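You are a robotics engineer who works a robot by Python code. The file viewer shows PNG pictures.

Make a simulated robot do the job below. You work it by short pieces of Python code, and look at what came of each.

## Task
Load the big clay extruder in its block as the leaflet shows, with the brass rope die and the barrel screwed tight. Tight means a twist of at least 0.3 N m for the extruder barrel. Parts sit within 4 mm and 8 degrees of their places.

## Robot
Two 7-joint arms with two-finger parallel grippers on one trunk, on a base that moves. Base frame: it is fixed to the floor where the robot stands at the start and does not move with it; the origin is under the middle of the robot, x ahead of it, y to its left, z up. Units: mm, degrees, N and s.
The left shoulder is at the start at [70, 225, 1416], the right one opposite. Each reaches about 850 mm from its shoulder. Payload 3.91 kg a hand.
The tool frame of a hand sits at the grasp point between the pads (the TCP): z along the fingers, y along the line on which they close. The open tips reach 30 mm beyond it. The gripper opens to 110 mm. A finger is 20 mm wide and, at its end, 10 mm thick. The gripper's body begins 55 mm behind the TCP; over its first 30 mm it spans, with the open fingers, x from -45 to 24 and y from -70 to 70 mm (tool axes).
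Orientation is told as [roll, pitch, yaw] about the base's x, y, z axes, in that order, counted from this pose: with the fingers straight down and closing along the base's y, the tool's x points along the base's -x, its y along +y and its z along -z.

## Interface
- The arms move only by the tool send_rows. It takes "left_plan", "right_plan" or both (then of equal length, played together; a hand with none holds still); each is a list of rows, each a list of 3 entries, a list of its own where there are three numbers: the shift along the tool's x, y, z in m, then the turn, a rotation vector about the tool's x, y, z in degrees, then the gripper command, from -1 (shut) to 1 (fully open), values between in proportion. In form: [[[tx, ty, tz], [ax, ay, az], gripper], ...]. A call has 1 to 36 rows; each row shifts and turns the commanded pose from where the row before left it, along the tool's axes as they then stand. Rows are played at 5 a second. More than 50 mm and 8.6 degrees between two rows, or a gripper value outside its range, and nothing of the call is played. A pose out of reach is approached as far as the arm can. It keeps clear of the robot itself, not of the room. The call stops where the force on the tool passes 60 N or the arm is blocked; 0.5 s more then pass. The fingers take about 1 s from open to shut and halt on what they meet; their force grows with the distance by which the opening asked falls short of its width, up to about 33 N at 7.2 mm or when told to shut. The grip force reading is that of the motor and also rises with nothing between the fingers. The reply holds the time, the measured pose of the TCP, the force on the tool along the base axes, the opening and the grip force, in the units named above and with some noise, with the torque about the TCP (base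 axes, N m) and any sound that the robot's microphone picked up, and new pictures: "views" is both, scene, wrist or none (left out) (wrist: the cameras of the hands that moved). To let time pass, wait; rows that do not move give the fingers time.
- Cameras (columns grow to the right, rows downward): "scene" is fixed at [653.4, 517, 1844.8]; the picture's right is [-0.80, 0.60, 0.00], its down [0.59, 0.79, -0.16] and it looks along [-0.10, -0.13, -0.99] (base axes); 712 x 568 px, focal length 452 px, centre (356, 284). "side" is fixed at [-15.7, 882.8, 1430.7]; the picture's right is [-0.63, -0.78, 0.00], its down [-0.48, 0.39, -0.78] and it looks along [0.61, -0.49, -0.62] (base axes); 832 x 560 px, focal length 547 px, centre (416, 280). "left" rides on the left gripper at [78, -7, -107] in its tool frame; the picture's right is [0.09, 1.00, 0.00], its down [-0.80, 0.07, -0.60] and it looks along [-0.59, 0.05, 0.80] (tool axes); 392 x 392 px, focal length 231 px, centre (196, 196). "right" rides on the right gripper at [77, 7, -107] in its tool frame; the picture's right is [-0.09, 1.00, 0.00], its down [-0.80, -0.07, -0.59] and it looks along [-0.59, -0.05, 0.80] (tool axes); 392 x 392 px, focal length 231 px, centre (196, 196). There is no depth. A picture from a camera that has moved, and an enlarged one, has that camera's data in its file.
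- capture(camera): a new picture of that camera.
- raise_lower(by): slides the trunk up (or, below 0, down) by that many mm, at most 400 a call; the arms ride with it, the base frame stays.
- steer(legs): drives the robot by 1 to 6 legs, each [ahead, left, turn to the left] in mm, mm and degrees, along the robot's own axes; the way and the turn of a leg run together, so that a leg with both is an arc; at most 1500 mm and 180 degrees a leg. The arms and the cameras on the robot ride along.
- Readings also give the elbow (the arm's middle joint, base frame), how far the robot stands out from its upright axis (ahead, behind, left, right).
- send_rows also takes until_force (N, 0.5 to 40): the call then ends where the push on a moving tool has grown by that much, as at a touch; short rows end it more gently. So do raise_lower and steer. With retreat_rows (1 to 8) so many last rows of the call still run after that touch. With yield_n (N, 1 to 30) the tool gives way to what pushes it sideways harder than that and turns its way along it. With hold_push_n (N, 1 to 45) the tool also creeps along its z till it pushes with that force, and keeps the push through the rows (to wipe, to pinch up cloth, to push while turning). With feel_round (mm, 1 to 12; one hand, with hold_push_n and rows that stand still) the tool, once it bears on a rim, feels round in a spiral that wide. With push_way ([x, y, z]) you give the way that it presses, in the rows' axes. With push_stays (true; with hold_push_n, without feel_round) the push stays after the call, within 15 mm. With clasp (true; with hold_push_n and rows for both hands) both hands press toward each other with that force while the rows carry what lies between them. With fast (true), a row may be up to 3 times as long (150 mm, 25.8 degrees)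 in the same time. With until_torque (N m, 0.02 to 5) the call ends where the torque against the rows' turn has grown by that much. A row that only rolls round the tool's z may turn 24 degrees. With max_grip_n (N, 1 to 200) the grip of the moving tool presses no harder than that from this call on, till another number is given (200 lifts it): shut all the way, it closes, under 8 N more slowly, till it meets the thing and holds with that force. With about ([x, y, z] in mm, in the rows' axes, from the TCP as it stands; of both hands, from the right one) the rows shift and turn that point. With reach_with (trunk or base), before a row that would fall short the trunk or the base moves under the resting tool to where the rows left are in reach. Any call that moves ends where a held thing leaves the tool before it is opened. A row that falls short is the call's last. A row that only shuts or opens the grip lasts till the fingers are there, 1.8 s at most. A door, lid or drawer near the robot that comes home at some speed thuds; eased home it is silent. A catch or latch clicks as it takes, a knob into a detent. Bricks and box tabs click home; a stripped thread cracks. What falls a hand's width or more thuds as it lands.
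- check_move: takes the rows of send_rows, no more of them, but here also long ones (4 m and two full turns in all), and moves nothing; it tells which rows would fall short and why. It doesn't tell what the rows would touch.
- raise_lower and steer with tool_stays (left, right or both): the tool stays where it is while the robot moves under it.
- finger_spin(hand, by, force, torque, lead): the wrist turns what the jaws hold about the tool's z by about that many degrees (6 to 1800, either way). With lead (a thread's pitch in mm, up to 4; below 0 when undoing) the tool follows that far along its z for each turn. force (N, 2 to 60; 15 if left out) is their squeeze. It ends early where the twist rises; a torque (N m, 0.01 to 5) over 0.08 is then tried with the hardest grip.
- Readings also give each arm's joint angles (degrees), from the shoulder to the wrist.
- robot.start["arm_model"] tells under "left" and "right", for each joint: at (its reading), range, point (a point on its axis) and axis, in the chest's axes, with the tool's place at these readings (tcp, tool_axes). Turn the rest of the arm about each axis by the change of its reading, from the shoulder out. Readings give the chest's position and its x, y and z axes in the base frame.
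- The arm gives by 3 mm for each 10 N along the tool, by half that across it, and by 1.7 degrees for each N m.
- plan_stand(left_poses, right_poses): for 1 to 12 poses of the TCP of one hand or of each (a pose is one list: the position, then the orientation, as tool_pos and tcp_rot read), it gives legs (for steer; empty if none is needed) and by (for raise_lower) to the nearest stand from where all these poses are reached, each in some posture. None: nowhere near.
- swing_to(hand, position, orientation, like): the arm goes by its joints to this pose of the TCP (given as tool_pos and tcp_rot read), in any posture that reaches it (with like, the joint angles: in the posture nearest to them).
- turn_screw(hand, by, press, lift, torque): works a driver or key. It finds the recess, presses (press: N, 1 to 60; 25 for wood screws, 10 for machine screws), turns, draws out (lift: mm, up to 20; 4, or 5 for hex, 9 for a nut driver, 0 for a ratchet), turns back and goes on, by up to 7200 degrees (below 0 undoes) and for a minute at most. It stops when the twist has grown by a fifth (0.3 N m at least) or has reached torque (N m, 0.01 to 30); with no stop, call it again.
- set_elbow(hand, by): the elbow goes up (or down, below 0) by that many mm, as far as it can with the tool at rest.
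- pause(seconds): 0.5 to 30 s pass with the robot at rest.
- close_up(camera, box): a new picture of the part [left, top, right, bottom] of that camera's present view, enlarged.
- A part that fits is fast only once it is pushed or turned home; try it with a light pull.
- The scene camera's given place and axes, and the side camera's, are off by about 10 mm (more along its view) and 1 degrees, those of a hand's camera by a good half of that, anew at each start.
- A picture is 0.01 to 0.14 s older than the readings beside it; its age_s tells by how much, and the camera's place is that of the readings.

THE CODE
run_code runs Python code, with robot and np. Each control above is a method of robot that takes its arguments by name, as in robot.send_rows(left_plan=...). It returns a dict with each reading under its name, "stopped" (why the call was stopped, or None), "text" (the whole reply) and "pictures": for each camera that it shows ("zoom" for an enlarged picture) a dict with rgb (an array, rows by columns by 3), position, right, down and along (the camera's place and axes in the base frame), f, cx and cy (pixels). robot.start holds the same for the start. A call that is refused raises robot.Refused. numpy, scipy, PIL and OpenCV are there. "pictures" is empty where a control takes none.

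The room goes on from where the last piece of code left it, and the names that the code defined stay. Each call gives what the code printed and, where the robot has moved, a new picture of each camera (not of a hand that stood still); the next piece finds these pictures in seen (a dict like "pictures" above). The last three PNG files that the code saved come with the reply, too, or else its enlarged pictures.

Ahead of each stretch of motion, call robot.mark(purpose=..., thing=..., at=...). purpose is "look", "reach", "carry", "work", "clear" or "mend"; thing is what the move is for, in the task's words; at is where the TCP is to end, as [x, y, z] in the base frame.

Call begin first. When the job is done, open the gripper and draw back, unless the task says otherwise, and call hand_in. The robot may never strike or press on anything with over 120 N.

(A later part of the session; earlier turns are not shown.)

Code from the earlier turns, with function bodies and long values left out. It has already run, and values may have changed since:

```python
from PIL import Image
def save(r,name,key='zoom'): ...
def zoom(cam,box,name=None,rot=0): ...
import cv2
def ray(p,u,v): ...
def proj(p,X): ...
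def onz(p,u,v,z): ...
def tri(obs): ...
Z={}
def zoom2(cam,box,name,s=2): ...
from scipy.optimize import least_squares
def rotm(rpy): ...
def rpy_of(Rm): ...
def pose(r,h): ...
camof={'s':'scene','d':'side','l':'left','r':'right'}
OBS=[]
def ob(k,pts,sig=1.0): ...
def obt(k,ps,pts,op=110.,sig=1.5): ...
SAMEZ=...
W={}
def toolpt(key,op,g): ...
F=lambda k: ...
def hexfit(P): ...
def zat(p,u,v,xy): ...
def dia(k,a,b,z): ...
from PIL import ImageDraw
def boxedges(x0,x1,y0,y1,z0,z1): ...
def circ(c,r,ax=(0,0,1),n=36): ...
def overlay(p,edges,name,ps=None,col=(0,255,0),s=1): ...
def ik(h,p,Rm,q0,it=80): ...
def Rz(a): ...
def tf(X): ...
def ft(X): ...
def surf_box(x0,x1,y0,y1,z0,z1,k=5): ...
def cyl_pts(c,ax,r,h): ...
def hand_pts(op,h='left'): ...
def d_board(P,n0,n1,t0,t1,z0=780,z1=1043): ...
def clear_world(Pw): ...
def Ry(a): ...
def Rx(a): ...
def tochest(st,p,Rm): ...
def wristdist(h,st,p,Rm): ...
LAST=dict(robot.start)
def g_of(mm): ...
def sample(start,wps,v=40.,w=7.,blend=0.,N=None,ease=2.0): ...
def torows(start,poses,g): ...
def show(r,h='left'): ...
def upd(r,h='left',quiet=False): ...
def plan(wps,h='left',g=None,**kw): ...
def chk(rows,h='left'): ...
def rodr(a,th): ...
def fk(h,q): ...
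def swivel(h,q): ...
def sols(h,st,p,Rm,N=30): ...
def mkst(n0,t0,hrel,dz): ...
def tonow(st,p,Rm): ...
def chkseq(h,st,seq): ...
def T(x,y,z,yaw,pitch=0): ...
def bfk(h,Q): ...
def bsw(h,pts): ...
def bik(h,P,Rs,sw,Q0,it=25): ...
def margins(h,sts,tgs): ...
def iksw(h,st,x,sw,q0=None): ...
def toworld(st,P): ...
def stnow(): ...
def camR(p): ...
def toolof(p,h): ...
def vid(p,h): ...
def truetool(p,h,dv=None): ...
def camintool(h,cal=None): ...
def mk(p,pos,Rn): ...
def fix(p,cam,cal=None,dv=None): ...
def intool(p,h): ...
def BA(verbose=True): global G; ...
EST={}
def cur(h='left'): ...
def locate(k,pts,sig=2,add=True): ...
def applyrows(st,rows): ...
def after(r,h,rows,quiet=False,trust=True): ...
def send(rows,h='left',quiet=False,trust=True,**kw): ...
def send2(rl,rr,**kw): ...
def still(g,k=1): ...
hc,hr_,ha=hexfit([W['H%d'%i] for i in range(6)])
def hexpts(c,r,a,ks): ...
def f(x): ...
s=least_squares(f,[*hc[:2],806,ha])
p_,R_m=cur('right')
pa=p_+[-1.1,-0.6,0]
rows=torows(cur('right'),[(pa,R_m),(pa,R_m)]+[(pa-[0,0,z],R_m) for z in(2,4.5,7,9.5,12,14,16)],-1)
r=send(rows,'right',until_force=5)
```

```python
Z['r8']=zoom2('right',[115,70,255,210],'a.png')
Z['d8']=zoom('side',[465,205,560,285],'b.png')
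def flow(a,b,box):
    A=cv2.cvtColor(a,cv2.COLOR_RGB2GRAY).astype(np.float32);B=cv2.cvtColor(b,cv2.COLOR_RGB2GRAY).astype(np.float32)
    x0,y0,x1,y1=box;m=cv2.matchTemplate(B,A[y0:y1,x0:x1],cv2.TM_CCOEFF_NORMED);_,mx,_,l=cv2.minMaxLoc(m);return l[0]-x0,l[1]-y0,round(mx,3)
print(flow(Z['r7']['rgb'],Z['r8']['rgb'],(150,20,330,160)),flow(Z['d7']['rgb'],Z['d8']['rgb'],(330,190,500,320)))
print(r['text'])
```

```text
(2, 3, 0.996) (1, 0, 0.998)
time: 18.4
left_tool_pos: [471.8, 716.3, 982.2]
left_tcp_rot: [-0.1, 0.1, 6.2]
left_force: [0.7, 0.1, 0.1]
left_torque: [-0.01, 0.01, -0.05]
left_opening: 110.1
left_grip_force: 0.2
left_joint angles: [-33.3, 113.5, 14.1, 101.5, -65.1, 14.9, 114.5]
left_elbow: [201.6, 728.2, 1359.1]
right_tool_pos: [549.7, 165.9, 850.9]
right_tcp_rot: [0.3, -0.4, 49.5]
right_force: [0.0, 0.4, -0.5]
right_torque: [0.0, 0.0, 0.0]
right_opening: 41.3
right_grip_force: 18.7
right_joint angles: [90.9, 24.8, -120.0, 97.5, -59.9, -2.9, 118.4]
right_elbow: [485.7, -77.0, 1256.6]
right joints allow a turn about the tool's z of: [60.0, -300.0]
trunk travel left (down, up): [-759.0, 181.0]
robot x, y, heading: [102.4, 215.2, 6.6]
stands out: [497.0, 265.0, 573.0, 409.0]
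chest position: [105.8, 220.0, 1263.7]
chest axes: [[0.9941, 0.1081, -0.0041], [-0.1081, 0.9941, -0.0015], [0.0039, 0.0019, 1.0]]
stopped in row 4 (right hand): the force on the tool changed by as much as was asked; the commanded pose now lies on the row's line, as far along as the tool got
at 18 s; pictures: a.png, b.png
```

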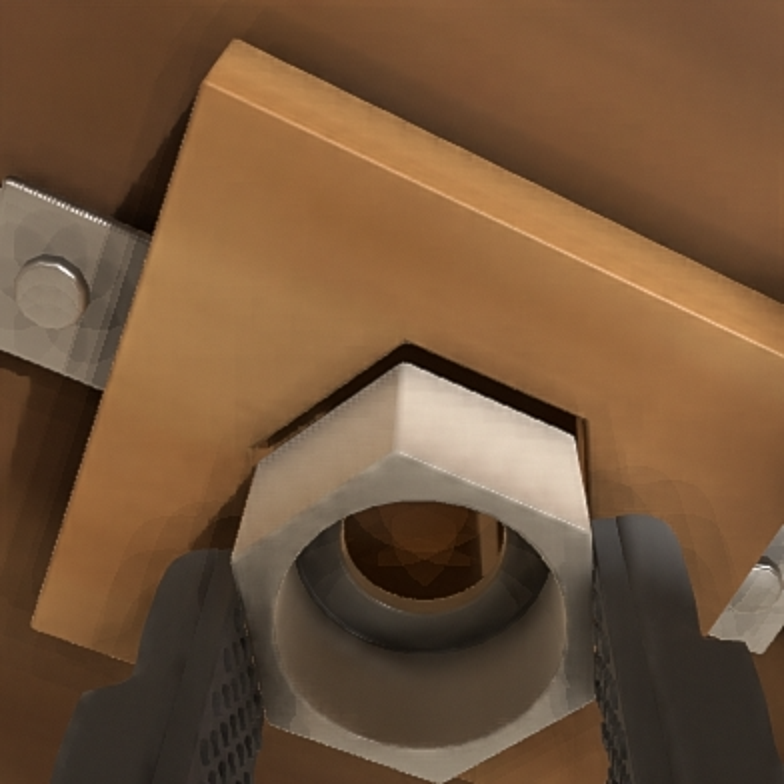

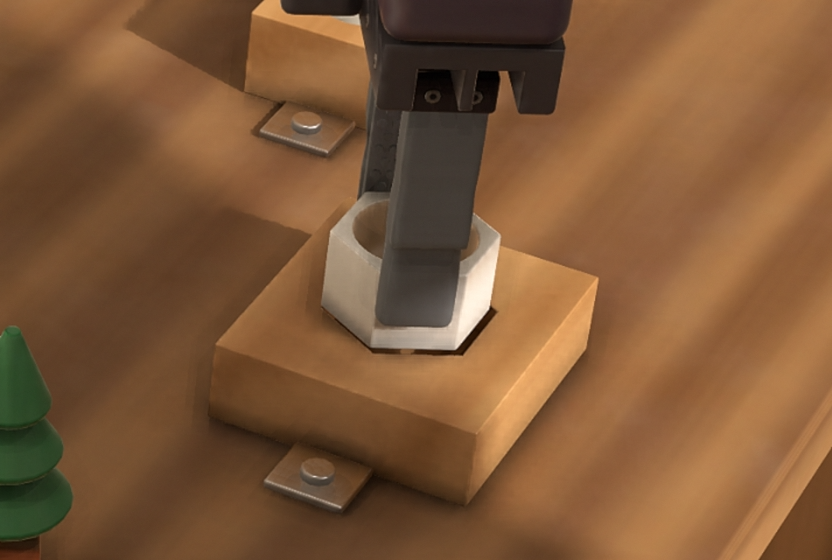

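```python
locate('r8',dict(A=(203,80),D=(32,627),H0=(407,342),H1=(589,419),H5=(250,448),bm=(52,294)),add=False)
p_,R_m=cur('right');pa=p_+[-1.0,-0.7,0.5]
rows=torows(cur('right'),[(pa,R_m),(pa,R_m)]+[(pa-[0,0,z],R_m) for z in(2,4.5,7,9.5,12,14,16)],-1)
robot.mark(purpose='carry',thing='hex nut (die cap)',at=(pa-[0,0,12]).tolist())
r=send(rows,'right',until_force=6)
Z['d9']=zoom('side',[465,205,560,285],'b.png')
```

```text
dv [ 1.16  0.08  0.46 -0.02 -0.03  0.02] rms 1.2013798171035617 tool [549.64 165.55 851.15] [ 0.16 -0.31 49.41]
t 20.7 stopped: stopped in row 9 (right hand): the force on the tool changed by as much as was asked; the commanded pose now lies on the row's line, as far along as the tool got
 pos [547.8, 165.6, 838.4] rot [0.3, -0.4, 49.5] open 41.3 grip 19.0 
 F [0.4, 0.4, 0.4] T [0.0, 0.02, 0.03] 
 q [89.5, 24.7, -120.4, 96.6, -59.1, -3.9, 117.7] elbow [483.2, -74.2, 1249.8]
  > right joints allow a turn about the tool's z of: [60.0, -300.0]
  > stopped in row 9 (right hand): the force on the tool changed by as much as was asked; the commanded pose now lies on the row's line, as far along as the tool got
 meas-pred [-0.84  0.75  2.75] [0.16 0.05 0.09]
at 21 s; pictures: scene, right, side, b.png
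```

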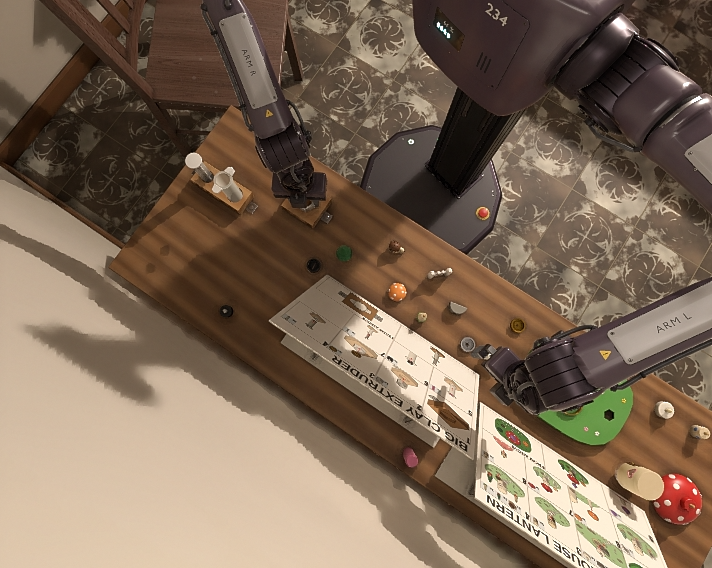

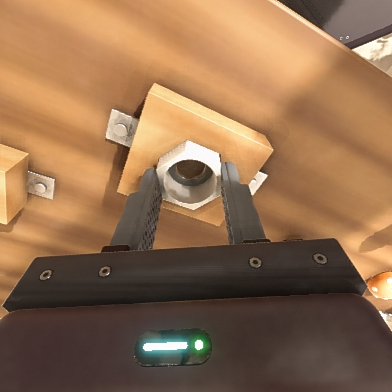

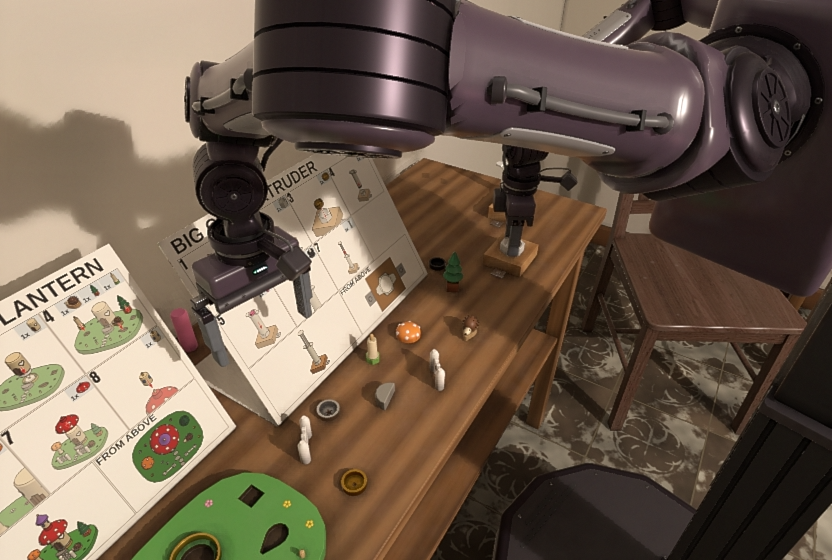

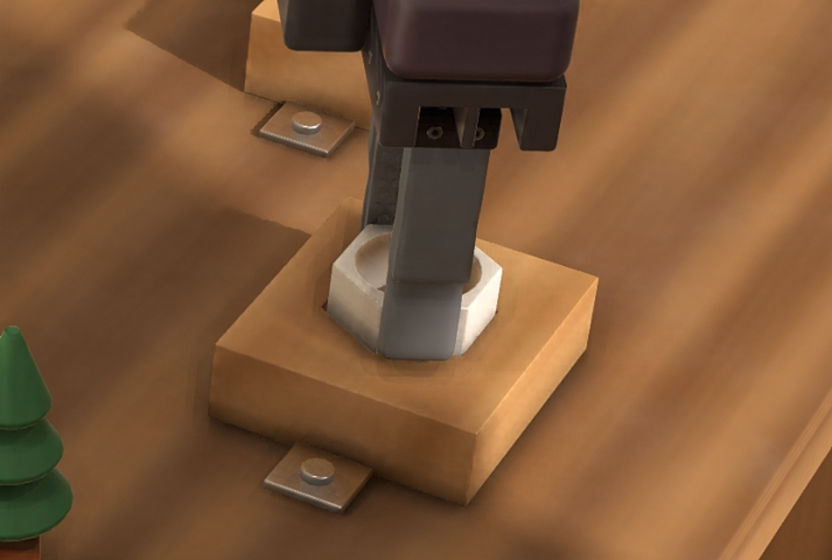

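```python
p_,R_m=cur('right')
BAR=W['bar'].copy();DIE=W['brt'].copy()
Rbar=rotm([0,0,199.4]);pbar=BAR+[0,0,75]
psr=sample(cur('right'),[(p_+[0,0,45],R_m),(np.array([570,140,985.]),rotm([0,0,110])),(pbar,Rbar)],v=34,w=8.2,blend=20)
print(len(psr))
Rdie=rotm([0,0,-5]);pdie=DIE+[0,0,85]
pl_,Rl_=cur('left')
psl=sample(cur('left'),[(np.array([350,693,930.]),Rdie),(pdie,Rdie)],N=len(psr)-8,blend=25)
rr=torows(cur('right'),psr,[g_of(56)]*3+[g_of(62)]*(len(psr)-3))
rl=still(1,8)+torows(cur('left'),psl,np.linspace(1,g_of(52),len(psl)))
print(max(np.linalg.norm(x[1]) for x in rr))
print(robot.check_move(left_plan=rl,right_plan=rr)['text'])
q=np.array(LAST['left_joint angles']);print(ik('left',*tochest(stnow(),pdie,Rdie),q))
for sw in(10,20,30): print(iksw('left',stnow(),T(547.5,163.4,900,-60),sw))
```

```text
22
8.037688224138767
every row is in reach
(array([ -8.2 , 109.01, -35.83, 119.27, -42.65,  -2.29, 101.66]), np.float64(0.0022774799268059608))
(array([  85.81,   -8.36, -105.1 ,   70.18,  -74.87,    1.16,  102.63]), np.float64(6.072783031669036e-13))
(array([  91.4 ,  -10.  , -112.59,   72.38,  -68.42,    8.27,  107.06]), np.float64(9.289095517718171e-13))
(array([  96.92,  -12.24, -119.79,   74.59,  -61.12,   14.7 ,  112.2 ]), np.float64(4.0263655605871264e-13))
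at 21 s; pictures: scene, side
```

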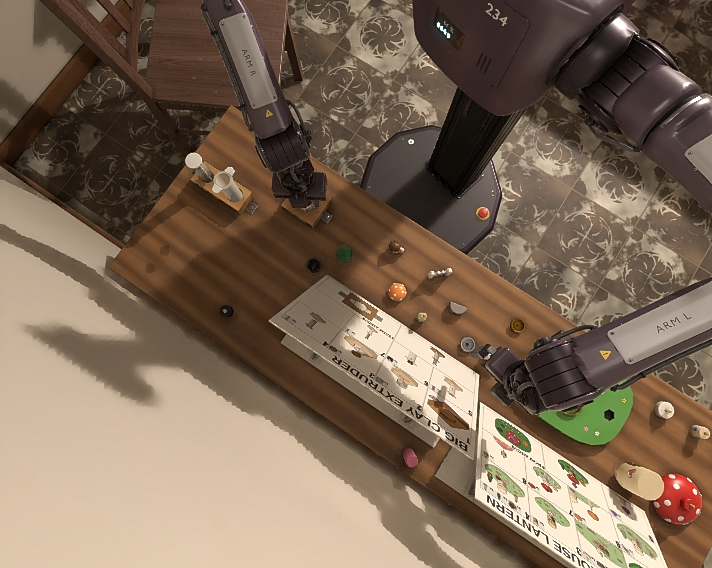

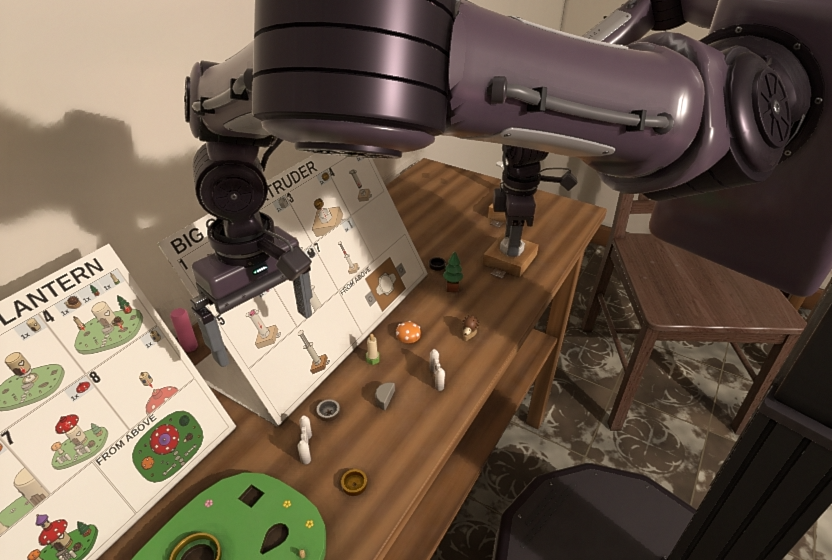

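```python
robot.mark(purpose='clear',thing='hex nut (die cap)',at=(p_+[0,0,45]).tolist())
r=send(still(g_of(56)),'right',quiet=True);print(r['right_opening'],r['time'])
robot.mark(purpose='reach',thing='brass rope die',at=[DIE[0],DIE[1],814.])
r=send2(rl,rr)
```

```text
56.3 21.5
t 27.0 stopped: None
 pos [326.4, 686.4, 874.0] rot [-0.2, 0.0, -5.0] open 52.3 grip 0.0 
 F [0.2, 0.4, 0.3] T [0.0, -0.03, -0.01] 
 q [0.9, 107.7, -43.2, 120.5, -44.7, -3.6, 100.7] elbow [127.1, 740.0, 1342.5]
  > left joints allow a turn about the tool's z of: [290.0, -70.0]
  > right joints allow a turn about the tool's z of: [230.0, -130.0]
 meas-pred [-1.05 -2.88  0.4 ] [-0.2   0.02  0.  ]
t 27.0 stopped: None
 pos [672.3, 49.7, 979.8] rot [0.2, -0.2, -160.8] open 62.4 grip 0.1 
 F [-0.7, -0.5, 0.2] T [-0.04, 0.0, -0.01] 
 q [111.9, 32.9, -129.1, 85.6, -64.7, 20.0, -52.1] elbow [454.1, -120.7, 1349.4]
  > left joints allow a turn about the tool's z of: [290.0, -70.0]
  > right joints allow a turn about the tool's z of: [230.0, -130.0]
 meas-pred [0.02 0.6  1.5 ] [-0.22  0.09 -0.2 ]
at 27 s; pictures: scene, right, left, side
```

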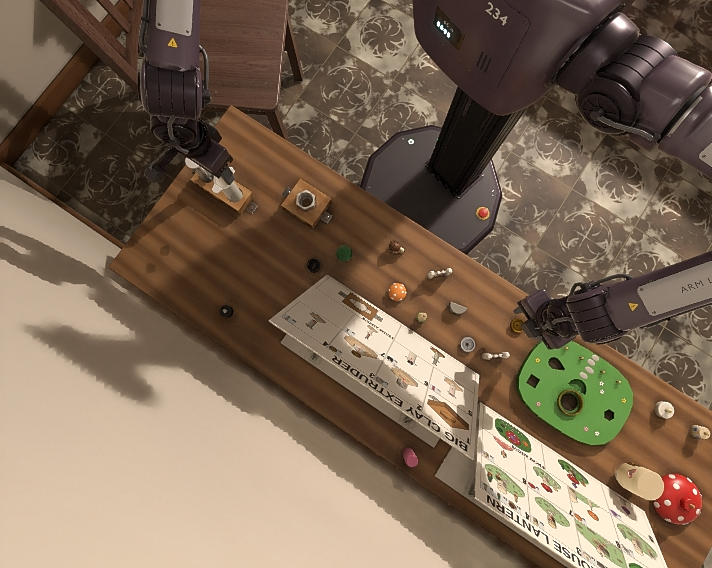

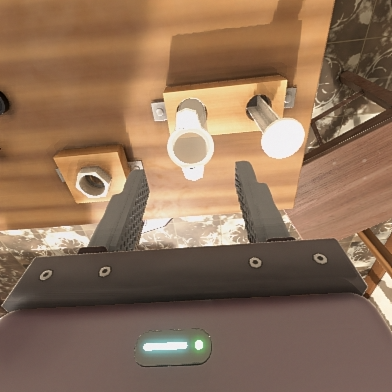

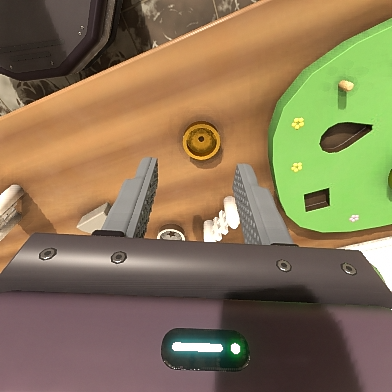

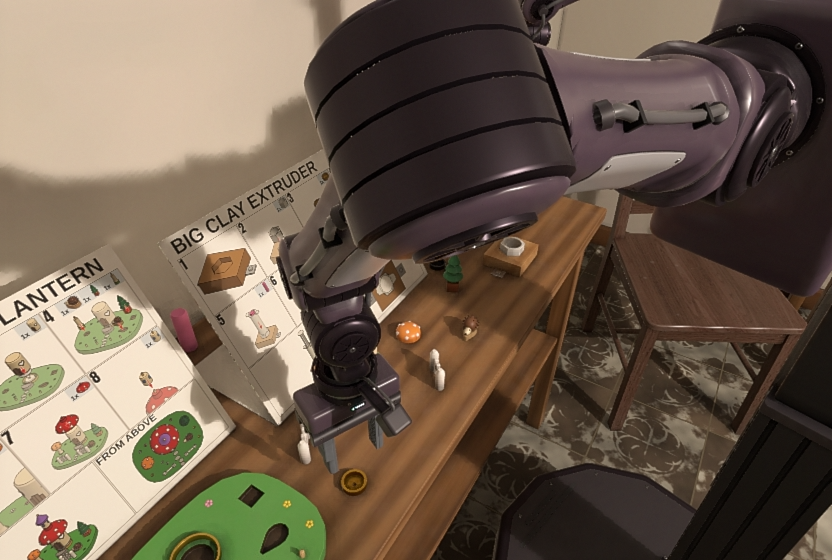

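```python
Z['l2_die']=zoom2('left',[140,105,260,225],'a.png')
Z['d10_die']=zoom('side',[290,410,420,505],'b.png')
Z['s10_nut']=zoom('scene',[270,165,345,240],'c.png')
Z['d10_nut']=zoom('side',[465,205,560,285])
Z['r10_nut']=zoom2('right',[45,130,145,230],'x1.png')
Z['r10_rack']=zoom2('right',[145,60,315,200],'x2.png')
Z['s10_die']=zoom('scene',[480,280,570,360],'x3.png')
Image.fromarray(Z['l2_die']['rgb']).save('a.png');Image.fromarray(Z['d10_die']['rgb']).save('b.png');Image.fromarray(Z['s10_nut']['rgb']).save('c.png')
print(proj(F('l2_die'),W['brt']),proj(F('l2_die'),W['brh']))
```

```text
[380.77 244.33] [380.79 220.26]
at 27 s; pictures: a.png, b.png, c.png
```

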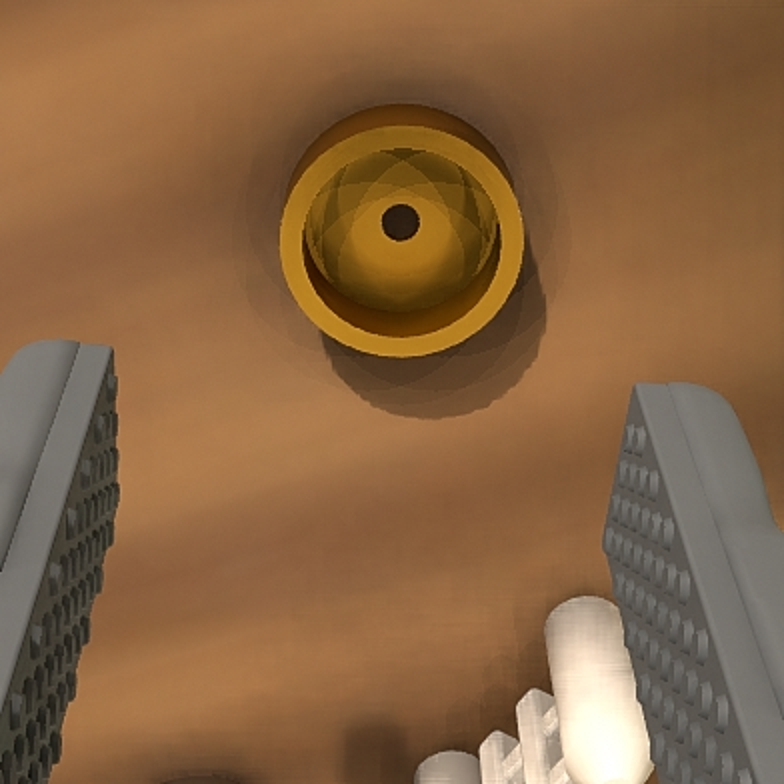

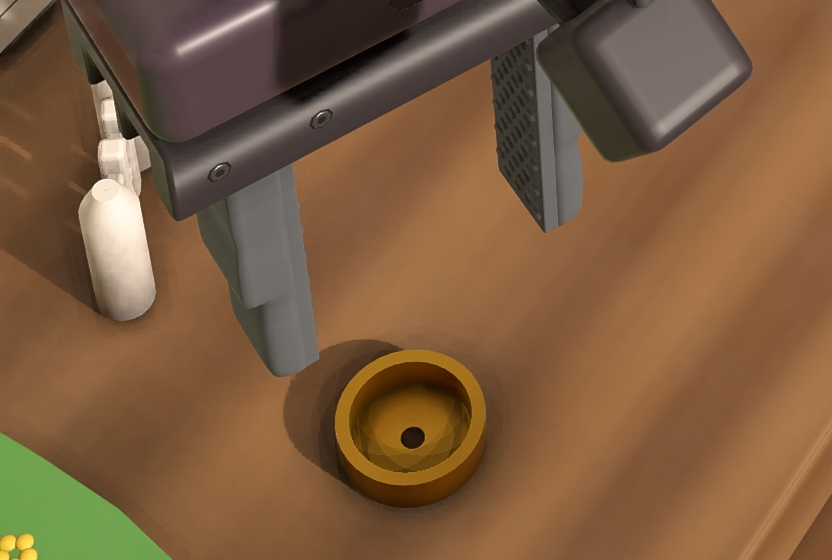

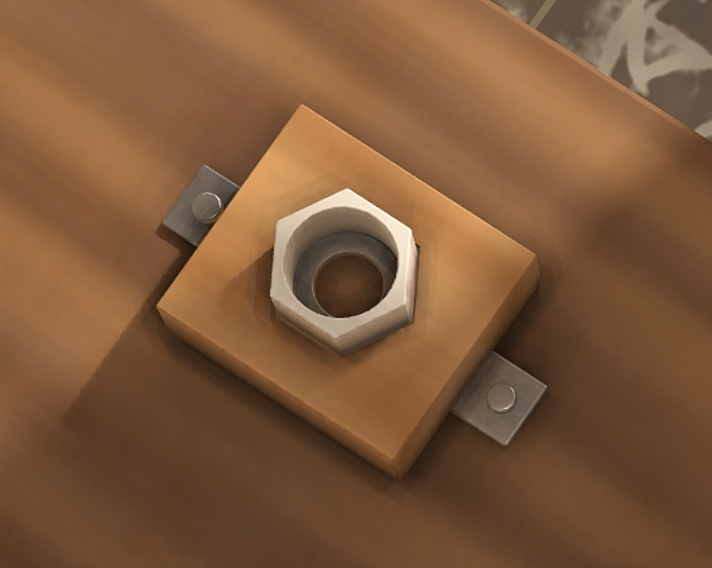

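```python
Image.fromarray(Z['d10_nut']['rgb']).save('a.png');Image.fromarray(Z['r10_nut']['rgb']).save('b.png');Image.fromarray(Z['r10_rack']['rgb']).save('c.png')
```

```text
at 27 s; pictures: a.png, b.png, c.png
```

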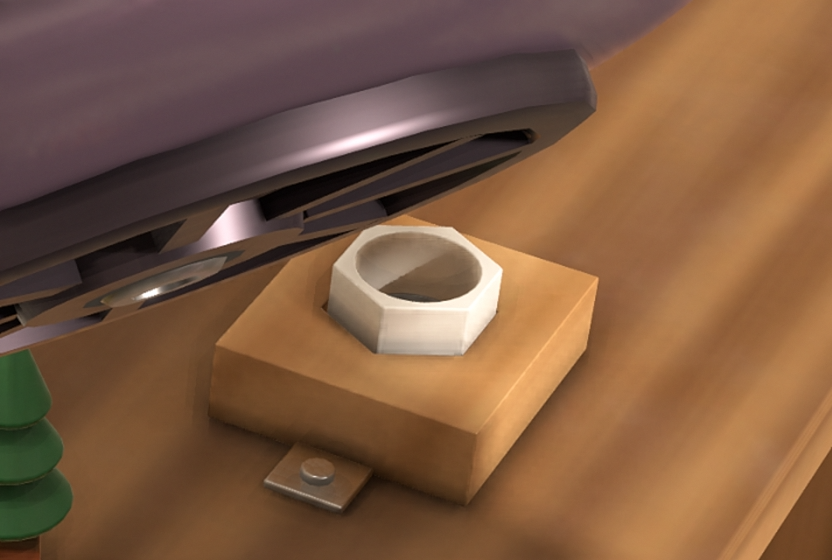

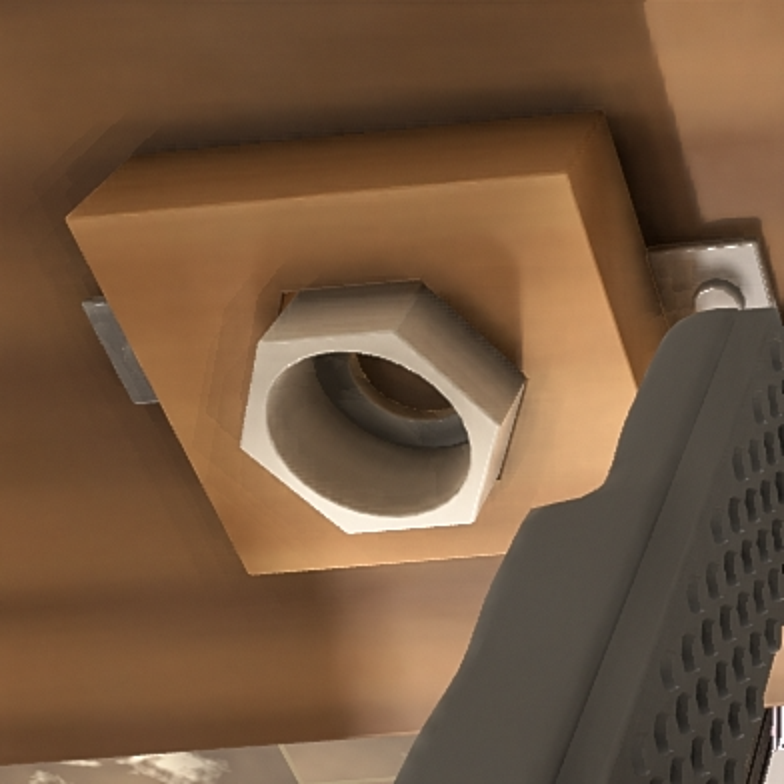

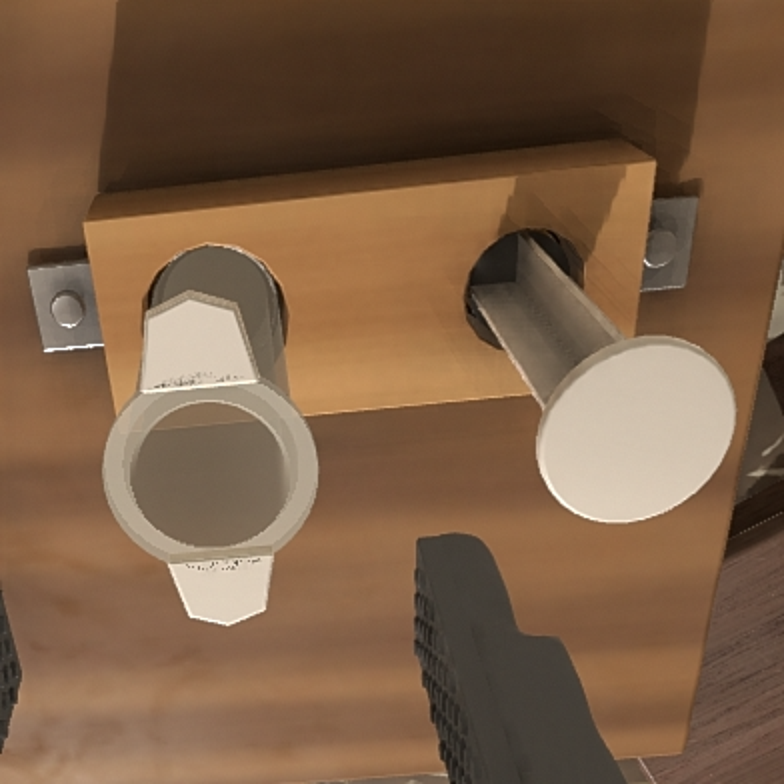

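```python
def obt(k,view,pts,op,sig=2):
    for n,(u,v) in pts.items(): OBS.append((camof[k[0]],Z[k],('T',(Z[view],camof[view[0]]),n,op),u,v,sig))
ob('l2_die',dict(brt=(402,243),brh=(400.5,222)),1.5)
obt('l2_die','l2_die',{('p',1,-1):(112,347),('p',-1,-1):(119,497),('p',1,1):(636,385),('p',-1,1):(603,545)},52.2,3)
obt('d10_die','l2_die',{('s1',1,1):(219,171),('s2',1,1):(321,118),('p',-1,-1):(500,170),('p',1,-1):(547,232)},52.2,2)
ob('d10_die',dict(f2=(105,190),brt=(411,417),brh=(413,437)),1.5)
ob('s10_nut',dict(M0=(347,188),M1=(412,228),M2=(406,303),M3=(336,336),M4=(271,296),M5=(276,221)),1.5)
ob('d10_nut',dict(M0=(502,268),M1=(470,309),M2=(382,307),M3=(332,265),M4=(365,226),M5=(451,227)),2)
ob('r10_nut',dict(C=(67,218),D=(568,174),B=(249,574),M3=(260,341),M4=(393,331),M5=(500,425),M0=(473,522),M1=(348,533),M2=(241,446)),2)
ob('r10_rack',dict(RC=(85,221),rb=(66,310),bar=(210,475),plu=(636,430)),2)
SAMEZ.append(['M%d'%i for i in range(6)])
BA()
for k in('bar','plu','clay','brt','brh','pis','pin'): print(k,W[k])
print('nut',hexfit([W['M%d'%i] for i in range(6)]));print('hole',hexfit([W['H%d'%i] for i in range(6)]))
EST['left']=truetool(Z['l2_die'],'left');EST['right']=truetool(Z['r10_nut'],'right')
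for h in EST: print(h,EST[h][0],rpy_of(EST[h][1]))
print('die in tool',EST['left'][1].T@(W['brt']-EST['left'][0]))
```

```text
rms 0.5730104185396904
scene [-1.42  2.24 11.38 -1.01 -0.42 -0.18]
side [ 6.02  4.32 -7.37  0.11  0.61 -0.37]
left [ 0.87 -0.25 -0.77  1.07 -0.44  0.5 ]
right [ 3.69 -5.44 -7.35  0.17 -0.06  0.29]
G [ 22.54  45.72  25.08 -62.37   9.51  29.97   5.42  17.12 -47.7 ]
  view left [249.2 688.1 980.2] [-0.74 -1.01  0.07 -0.02  0.09 -0.06]
  view left [ 345.5  449.9 1238.8] [ 0.26 -1.03 -0.06 -0.09  0.07 -0.12]
  view right [ 366.    35.4 1110.9] [-0.59  0.49 -1.43 -0.09  0.05 -0.01]
  view right [491.4 110.8 965.8] [-0.11  0.26  0.61 -0.01 -0.    0.01]
  view right [492.9 110.9 957.6] [ 0.59  0.39 -0.34  0.01 -0.01  0.  ]
  view right [ 502.6  -65.9 1152.5] [-0.15  0.67  0.16  0.07  0.05  0.  ]
  view right [ 606.   205.6 1002.3] [ 0.07  0.35 -0.13  0.03 -0.   -0.03]
  view right [ 606.8  207.9 1152. ] [ 0.33  0.68 -0.17  0.09 -0.03 -0.01]
  view right [609.  214.1 930.9] [ 0.05 -0.41  0.14 -0.02  0.02  0.03]
  view right [ 747.3   69.1 1085.2] [ 0.25 -0.67  0.96  0.02 -0.08 -0.06]
  bad left ('p', -1, -1) [ 2.08 10.36]
bar [672.21  49.8  901.63]
plu [698.95 -25.6  900.66]
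clay [703.78 764.5  854.83]
brt [327.25 691.08 787.02]
brh [327.25 691.04 779.19]
pis [847.68 261.38 794.84]
pin [847.7  261.39 805.87]
nut (array([546.61, 163.89, 818.58]), np.float64(23.95018939196594), np.float64(-10.35712781307311))
hole (array([546.93, 164.41, 803.53]), np.float64(25.172011115597353), np.float64(-10.575052242561055))
right [671.82  49.21 979.15] [   0.18   -0.16 -160.91]
left [326.79 687.01 872.97] [-0.24  0.06 -4.95]
die in tool [-0.2   4.45 85.94]
at 27 s; pictures: none, as the robot has not moved
```

```python
DIE=W['brt'].copy();Rdie=rotm([0,0,-5]);pg=DIE+[0,0,25.7]
rows,ps=plan([(pg+[0,0,25],Rdie),(pg,Rdie)],'left',g=g_of(46),v=14,blend=8)
robot.mark(purpose='reach',thing='brass rope die',at=pg.tolist())
r=send(rows,'left')
Z['l3_die']=zoom2('left',[140,115,260,235],'a.png')
Z['d11_die']=zoom('side',[290,410,420,505],'b.png')
print(proj(F('l3_die'),W['brt']),proj(F('l3_die'),W['brh']))
```

```text
t 28.7 stopped: None
 pos [327.2, 692.0, 812.6] rot [0.0, -0.2, -4.9] open 46.3 grip 0.1 
 F [0.0, 0.4, 0.5] T [0.0, 0.04, 0.0] 
 q [-3.0, 96.3, -42.8, 111.7, -44.3, -9.5, 94.4] elbow [130.8, 748.3, 1280.4]
  > left joints allow a turn about the tool's z of: [300.0, -70.0]
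 meas-pred [-0.05  0.92 -0.12] [-0.02 -0.2   0.1 ]
[353.5  392.62] [353.67 355.15]
at 29 s; pictures: scene, left, side, a.png, b.png
```

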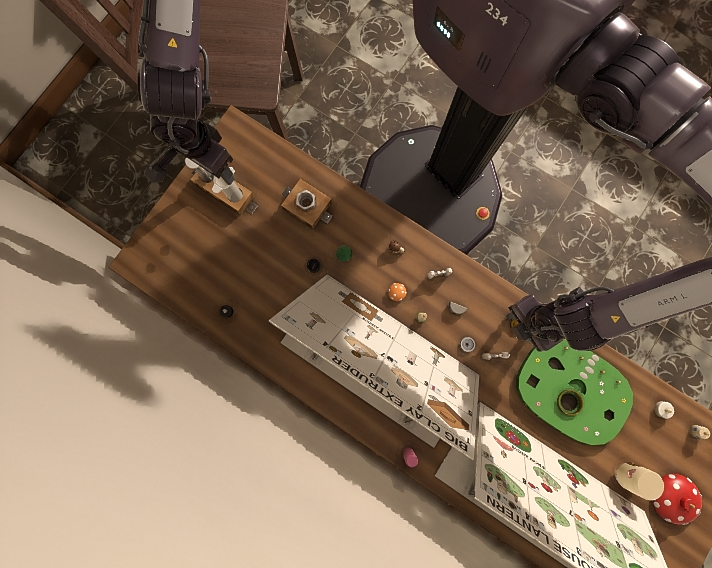

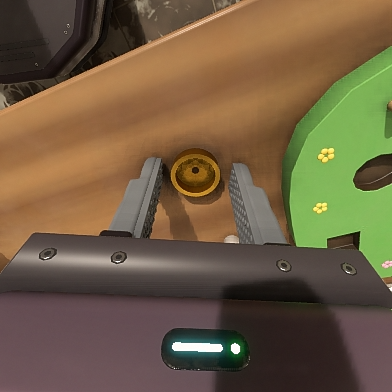

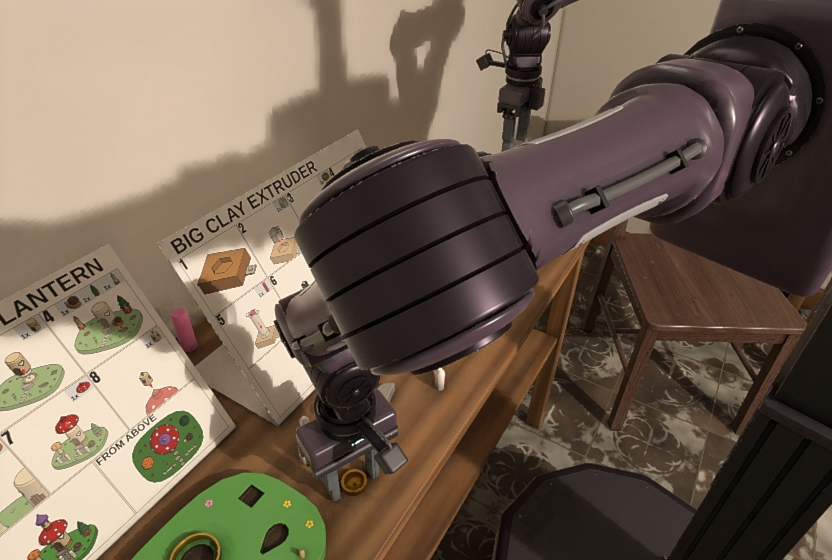

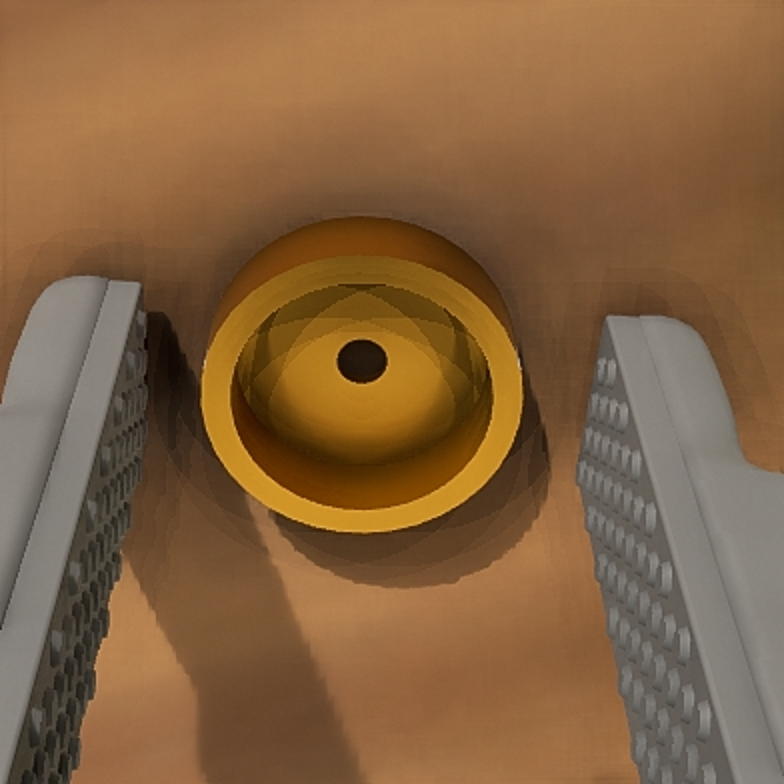

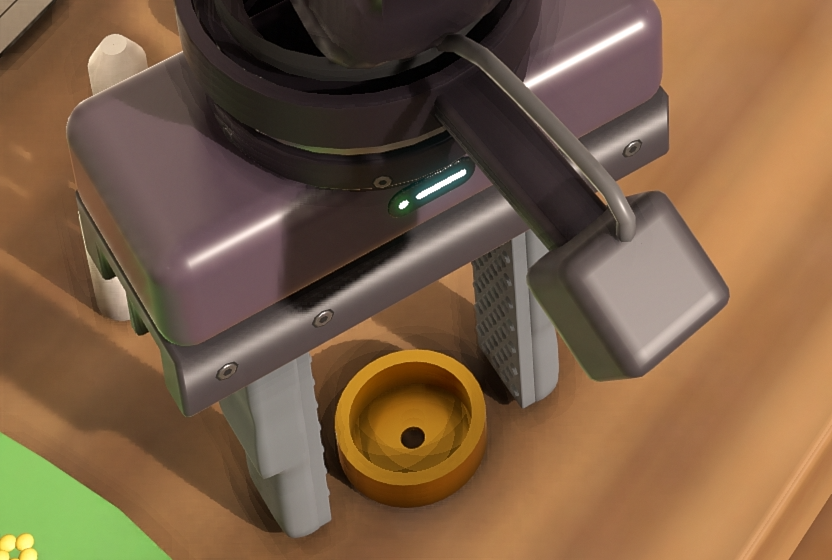

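```python
from scipy.ndimage import map_coordinates, gaussian_filter
def circ3(c,r,th,ax=None):
    P=r*np.c_[np.cos(th),np.sin(th),0*th]
    if ax is not None: P=P@ax.T
    return np.array(c)+P
def edgepts(p,c,r,angs,srch=8,ax=None,ch=None,pol=0):
    im=p['rgb'].astype(float);im=np.stack([gaussian_filter(im[...,k],1.0) for k in range(3)],-1)
    th=np.radians(angs);U=proj(p,circ3(c,r,th,ax));U2=proj(p,circ3(c,r,th+.01,ax));d=U2-U;d/=np.linalg.norm(d,axis=1)[:,None];nr=np.c_[d[:,1],-d[:,0]]
    nr*=np.sign(((U-proj(p,c))*nr).sum(1))[:,None]
    s=np.arange(-srch,srch+.01,.25);out=[];keep=[]
    for i,(u,n_) in enumerate(zip(U,nr)):
        q=u+s[:,None]*n_;v=np.stack([map_coordinates(im[...,k],[q[:,1]-.5,q[:,0]-.5],order=1) for k in range(3)],-1)
        g=np.gradient(v,axis=0);g=np.linalg.norm(g,axis=1) if pol==0 else pol*g.sum(1);j=g.argmax()
        if 0<j<len(s)-1: out.append(q[j]);keep.append(i)
    return np.array(out)
def circres(p,E,c,r,ax=None):
    th=np.linspace(0,2*np.pi,721);U=proj(p,circ3(c,r,th,ax));d=E[:,None]-U[None,:-1];j=np.linalg.norm(d,axis=2).argmin(1)
    t_=U[j+1]-U[j];t_/=np.linalg.norm(t_,axis=1)[:,None];e=E-U[j];return e[:,0]*t_[:,1]-e[:,1]*t_[:,0]
def showpts(p,E,name,extra=None):
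    im=Image.fromarray(p['rgb']);d=ImageDraw.Draw(im)
    for u,v in E: d.ellipse([u-1.5,v-1.5,u+1.5,v+1.5],fill=(255,0,0))
    if extra is not None: d.line([tuple(x) for x in extra],fill=(0,255,0))
    im.save(name)
A_=np.arange(0,360,6.)
p3=intool(Z['l3_die'],'left');p2=intool(Z['l2_die'],'left')
for pp,uv,z0 in((p2,(402,243),86),(p3,(362,398),25.7)):
    c=onz(pp,*uv,z0)
    for it in range(2):
        E=edgepts(pp,c,16.4,np.arange(85,276,5.),8)
        s=least_squares(lambda x:circres(pp,E,[x[0],x[1],z0],x[2]),[c[0],c[1],16.4],loss='soft_l1');c=np.array([*s.x[:2],z0])
    print(z0,s.x,np.abs(s.fun).mean())
for h_ in(2,3,4,5,6):
    print(h_,proj(p3,np.array([9.5,-23.1,30])+h_*np.array([-1.8*np.cos(.17),1.8*np.sin(.17),1])))
```

```text
86 [-0.67  4.47 16.52] 0.31021048364442944
25.7 [-0.07 -0.77 16.49] 0.23955491456524095
2 [156.17 306.73]
3 [160.28 317.8 ]
4 [164.29 328.62]
5 [168.21 339.19]
6 [172.04 349.51]
at 29 s; pictures: none, as the robot has not moved
```

```python
locate('l3_die',dict(brt=(362,398),brh=(362,361)),add=False)
robot.mark(purpose='reach',thing='brass rope die',at=cur('left')[0].tolist())
r=send(still(-1),'left',max_grip_n=15)
NUT=hexfit([W['M%d'%i] for i in range(6)])[0]
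def armpts(h,q,st,op=40):
    p_,R_m,pts,axs=fk(h,q)
    P=[(R_m@hand_pts(op,h).T).T+p_,cyl_pts(pts[5],axs[5],37,43),cyl_pts(pts[4],axs[4],42,42)]
    d=pts[4]-pts[3];P.append(cyl_pts((pts[3]+pts[4])/2,d/np.linalg.norm(d),48,140))
    return toworld(st,np.concatenate(P))
p_,R_m=cur('left');q=np.array(LAST['left_joint angles']);st=stnow()
for zl in(900,940):
  q0,e=ik('left',*tochest(st,p_+[0,0,zl-812],R_m),q)
  for sw in(15,30):
    qg,e=iksw('left',st,T(NUT[0],NUT[1],900,-60),sw);print(zl,q0,qg)
    for a in np.linspace(0,1,9):
        qq=q0+(qg-q0)*a;P_,R2,pts_,_=fk('left',qq);A=armpts('left',qq,st)
        print('   ',tf(toworld(st,P_)).round(),rpy_of(Rz(st[2])@R2).round(),round(clear_world(A)['l1']),round(A[:,2].min()))
```

```text
dv [-0.49 -0.83 -0.27 -0.01  0.01 -0.  ] rms 0.38912497420896464 tool [327.52 691.87 812.9 ] [ 0.04 -0.26 -4.88]
t 30.1 stopped: None
 pos [327.5, 691.6, 812.6] rot [0.0, -0.1, -4.9] open 32.3 grip 12.8 
 F [-0.9, 0.0, 0.3] T [-0.02, 0.0, 0.0] 
 q [-2.9, 96.1, -42.6, 111.7, -44.6, -9.6, 94.4] elbow [127.2, 748.3, 1282.8]
  > left joints allow a turn about the tool's z of: [300.0, -70.0]
 meas-pred [-0.02 -0.27 -0.3 ] [-0.03  0.16 -0.02]
900 [  1.57 111.34 -40.98 121.48 -46.08   0.25 101.74] [  88.62   -8.83 -108.88   71.44  -71.72    4.75  104.65]
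    [540. 542. 901.] [ 0. -0. -5.] 156 871
    [547. 489. 855.] [-10.  -2.   0.] 125 820
    [557. 407. 821.] [-21.  -2.   1.] 107 782
    [566. 309. 805.] [-28.  -2.  -4.] 82 764
    [568. 209. 808.] [-33.  -3. -13.] 71 766
    [563. 122. 825.] [-32.  -4. -25.] 77 783
    [556.  55. 846.] [-26.  -5. -37.] 97 805
    [557.   6. 870.] [-15.  -4. -50.] 135 833
    [570. -28. 900.] [ -0.  -0. -60.] 168 870
900 [  1.57 111.34 -40.98 121.48 -46.08   0.25 101.74] [  96.94  -11.99 -119.82   74.74  -61.09   14.64  112.09]
    [540. 542. 901.] [ 0. -0. -5.] 156 871
    [546. 478. 855.] [-13.  -3.   1.] 126 818
    [555. 383. 824.] [-25.  -3.   2.] 110 783
    [560. 275. 815.] [-34.  -3.  -4.] 88 773
    [556. 172. 825.] [-38.  -4. -13.] 85 782
    [544.  88. 843.] [-37.  -6. -25.] 97 800
    [535.  30. 860.] [-30.  -6. -39.] 125 818
    [541.  -6. 876.] [-17.  -4. -51.] 153 838
    [570. -28. 900.] [ -0.  -0. -60.] 168 870
940 [  5.35 118.52 -40.86 125.33 -46.51   5.73 104.14] [  88.62   -8.83 -108.88   71.44  -71.72    4.75  104.65]
    [540. 542. 941.] [ 0. -0. -5.] 175 911
    [552. 496. 893.] [-11.  -3.   1.] 137 858
    [565. 420. 853.] [-21.  -3.   2.] 107 814
    [576. 325. 830.] [-29.  -3.  -3.] 87 789
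    [578. 225. 826.] [-33.  -3. -12.] 72 784
    [572. 135. 836.] [-32.  -4. -23.] 75 794
    [563.  63. 853.] [-26.  -5. -36.] 92 812
    [560.  11. 873.] [-15.  -4. -49.] 132 836
    [570. -28. 900.] [ -0.  -0. -60.] 168 870
940 [  5.35 118.52 -40.86 125.33 -46.51   5.73 104.14] [  96.94  -11.99 -119.82   74.74  -61.09   14.64  112.09]
    [540. 542. 941.] [ 0. -0. -5.] 175 911
    [550. 485. 892.] [-13.  -4.   2.] 138 856
    [562. 397. 855.] [-25.  -4.   3.] 111 815
    [570. 291. 839.] [-35.  -4.  -2.] 93 797
    [566. 187. 842.] [-39.  -4. -12.] 86 799
    [553. 101. 854.] [-38.  -5. -24.] 96 812
    [541.  38. 867.] [-30.  -6. -38.] 119 825
    [544.  -1. 879.] [-17.  -4. -50.] 149 841
    [570. -28. 900.] [ -0.  -0. -60.] 168 870
at 30 s; pictures: scene, left, side
```

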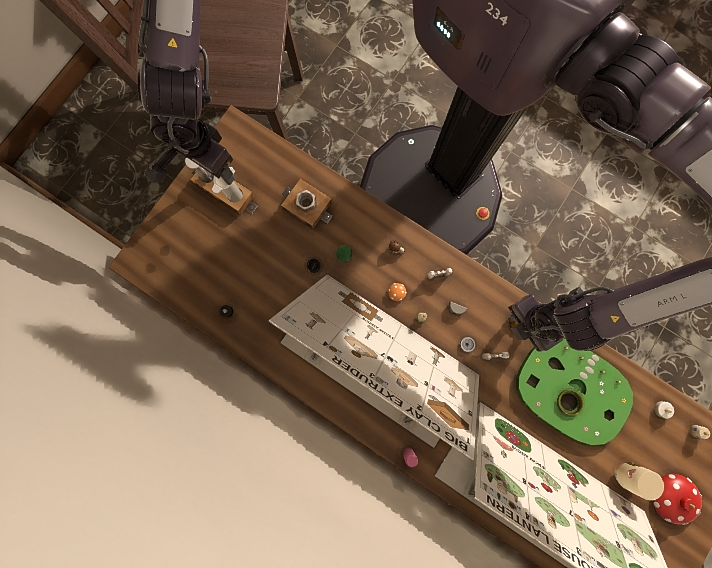

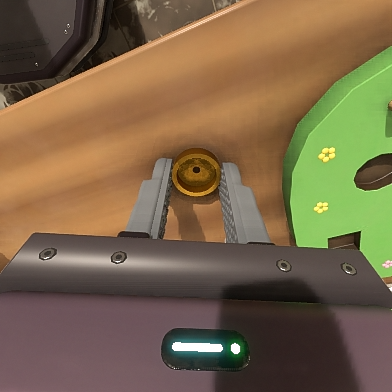

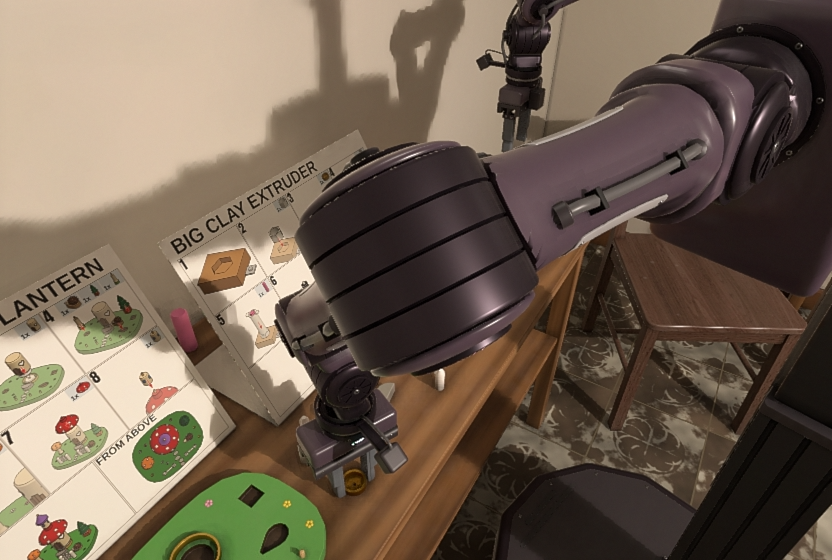

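```python
p_,R_m=cur('left')
def ftp(n_,t_,z): return ft([n_,t_,z])
for nm,wps in dict(
  a=[(p_+[0,0,55],R_m),(ftp(555,250,880),rotm([0,0,-35])),T(NUT[0],NUT[1],875,-60)],
  b=[(p_+[0,0,25],R_m),(ftp(490,450,840),rotm([0,0,-15])),(ftp(470,250,850),rotm([0,0,-35])),T(NUT[0],NUT[1],875,-60)],
  c=[(p_+[0,0,55],R_m),(ftp(600,450,875),rotm([0,0,-15])),(ftp(580,250,880),rotm([0,0,-35])),T(NUT[0],NUT[1],875,-60)],
  d=[(p_+[0,0,55],R_m@Rx(0)),(ftp(540,450,870),rotm([-15,0,-15])),(ftp(555,250,880),rotm([-15,0,-35])),T(NUT[0],NUT[1],875,-60)]).items():
    for v in(35,22):
        rows,ps=plan(wps,'left',g=-1,v=v,blend=25);print(nm,v,end=' ');chk(rows,'left')
```

```text
a 35 20 rows: every row is in reach
a 22 31 rows: every row is in reach
b 35 20 rows: every row is in reach
b 22 31 rows: every row is in reach
c 35 21 rows: every row is in reach
c 22 32 rows: every row is in reach
d 35 20 rows: every row is in reach
d 22 31 rows: every row is in reach
at 30 s; pictures: scene, side
```

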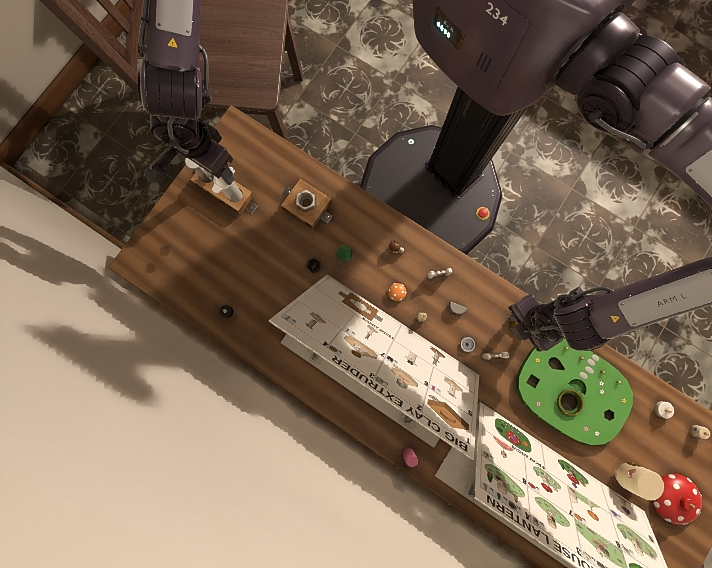

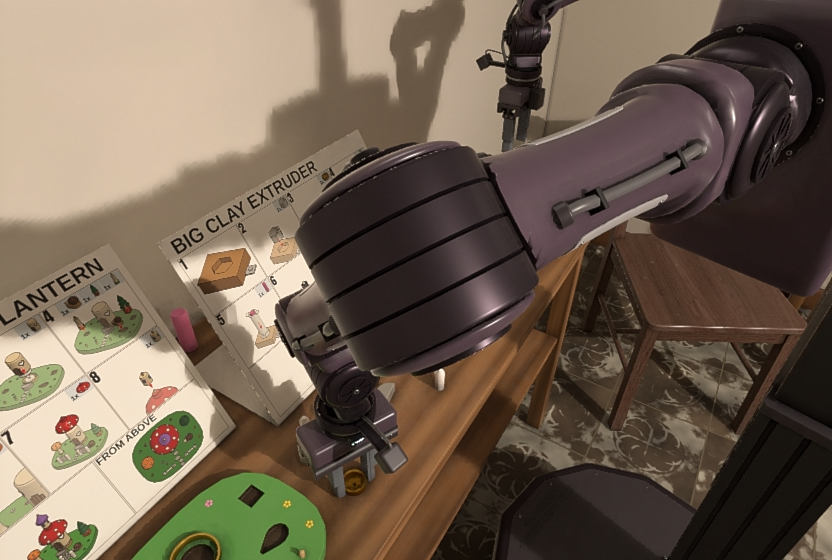

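```python
Rn=rotm([0,0,-60]);ph=NUT+[0,0,34+9]
wps=[(p_+[0,0,62],R_m),(ftp(555,250,885),rotm([0,0,-35])),(ph+[0,0,26],Rn),(ph,Rn)]
rows,ps=plan(wps,'left',g=-1,v=30,blend=18,ease=3);chk(rows,'left')
print(np.array([tf(x[0]) for x in ps[-6:]]))
robot.mark(purpose='carry',thing='brass rope die',at=(ph-[0,0,12]).tolist())
r=send(rows,'left')
Z['l4']=zoom2('left',[140,110,260,230],'a.png')
Z['d12']=zoom('side',[465,205,560,285],'b.png')
Z['s12']=zoom('scene',[270,165,345,240],'c.png')
```

```text
25 rows: every row is in reach
[[565.72  50.55 886.85]
 [567.32  20.61 887.13]
 [568.93  -9.33 887.41]
 [569.84 -26.22 879.48]
 [569.95 -28.29 866.58]
 [569.95 -28.29 861.58]]
t 35.7 stopped: None
 pos [545.1, 160.6, 861.4] rot [-0.1, 0.2, -60.0] open 32.1 grip 12.7 
 F [-0.7, -0.1, -1.1] T [0.04, 0.03, -0.02] 
 q [85.4, -10.0, -112.2, 69.5, -68.4, 2.9, 104.8] elbow [440.3, 410.4, 1233.3]
  > left joints allow a turn about the tool's z of: [120.0, -80.0]
 meas-pred [-1.51 -3.29 -0.18] [0.12 0.19 0.  ]
at 36 s; pictures: scene, left, side, a.png, b.png, c.png
```

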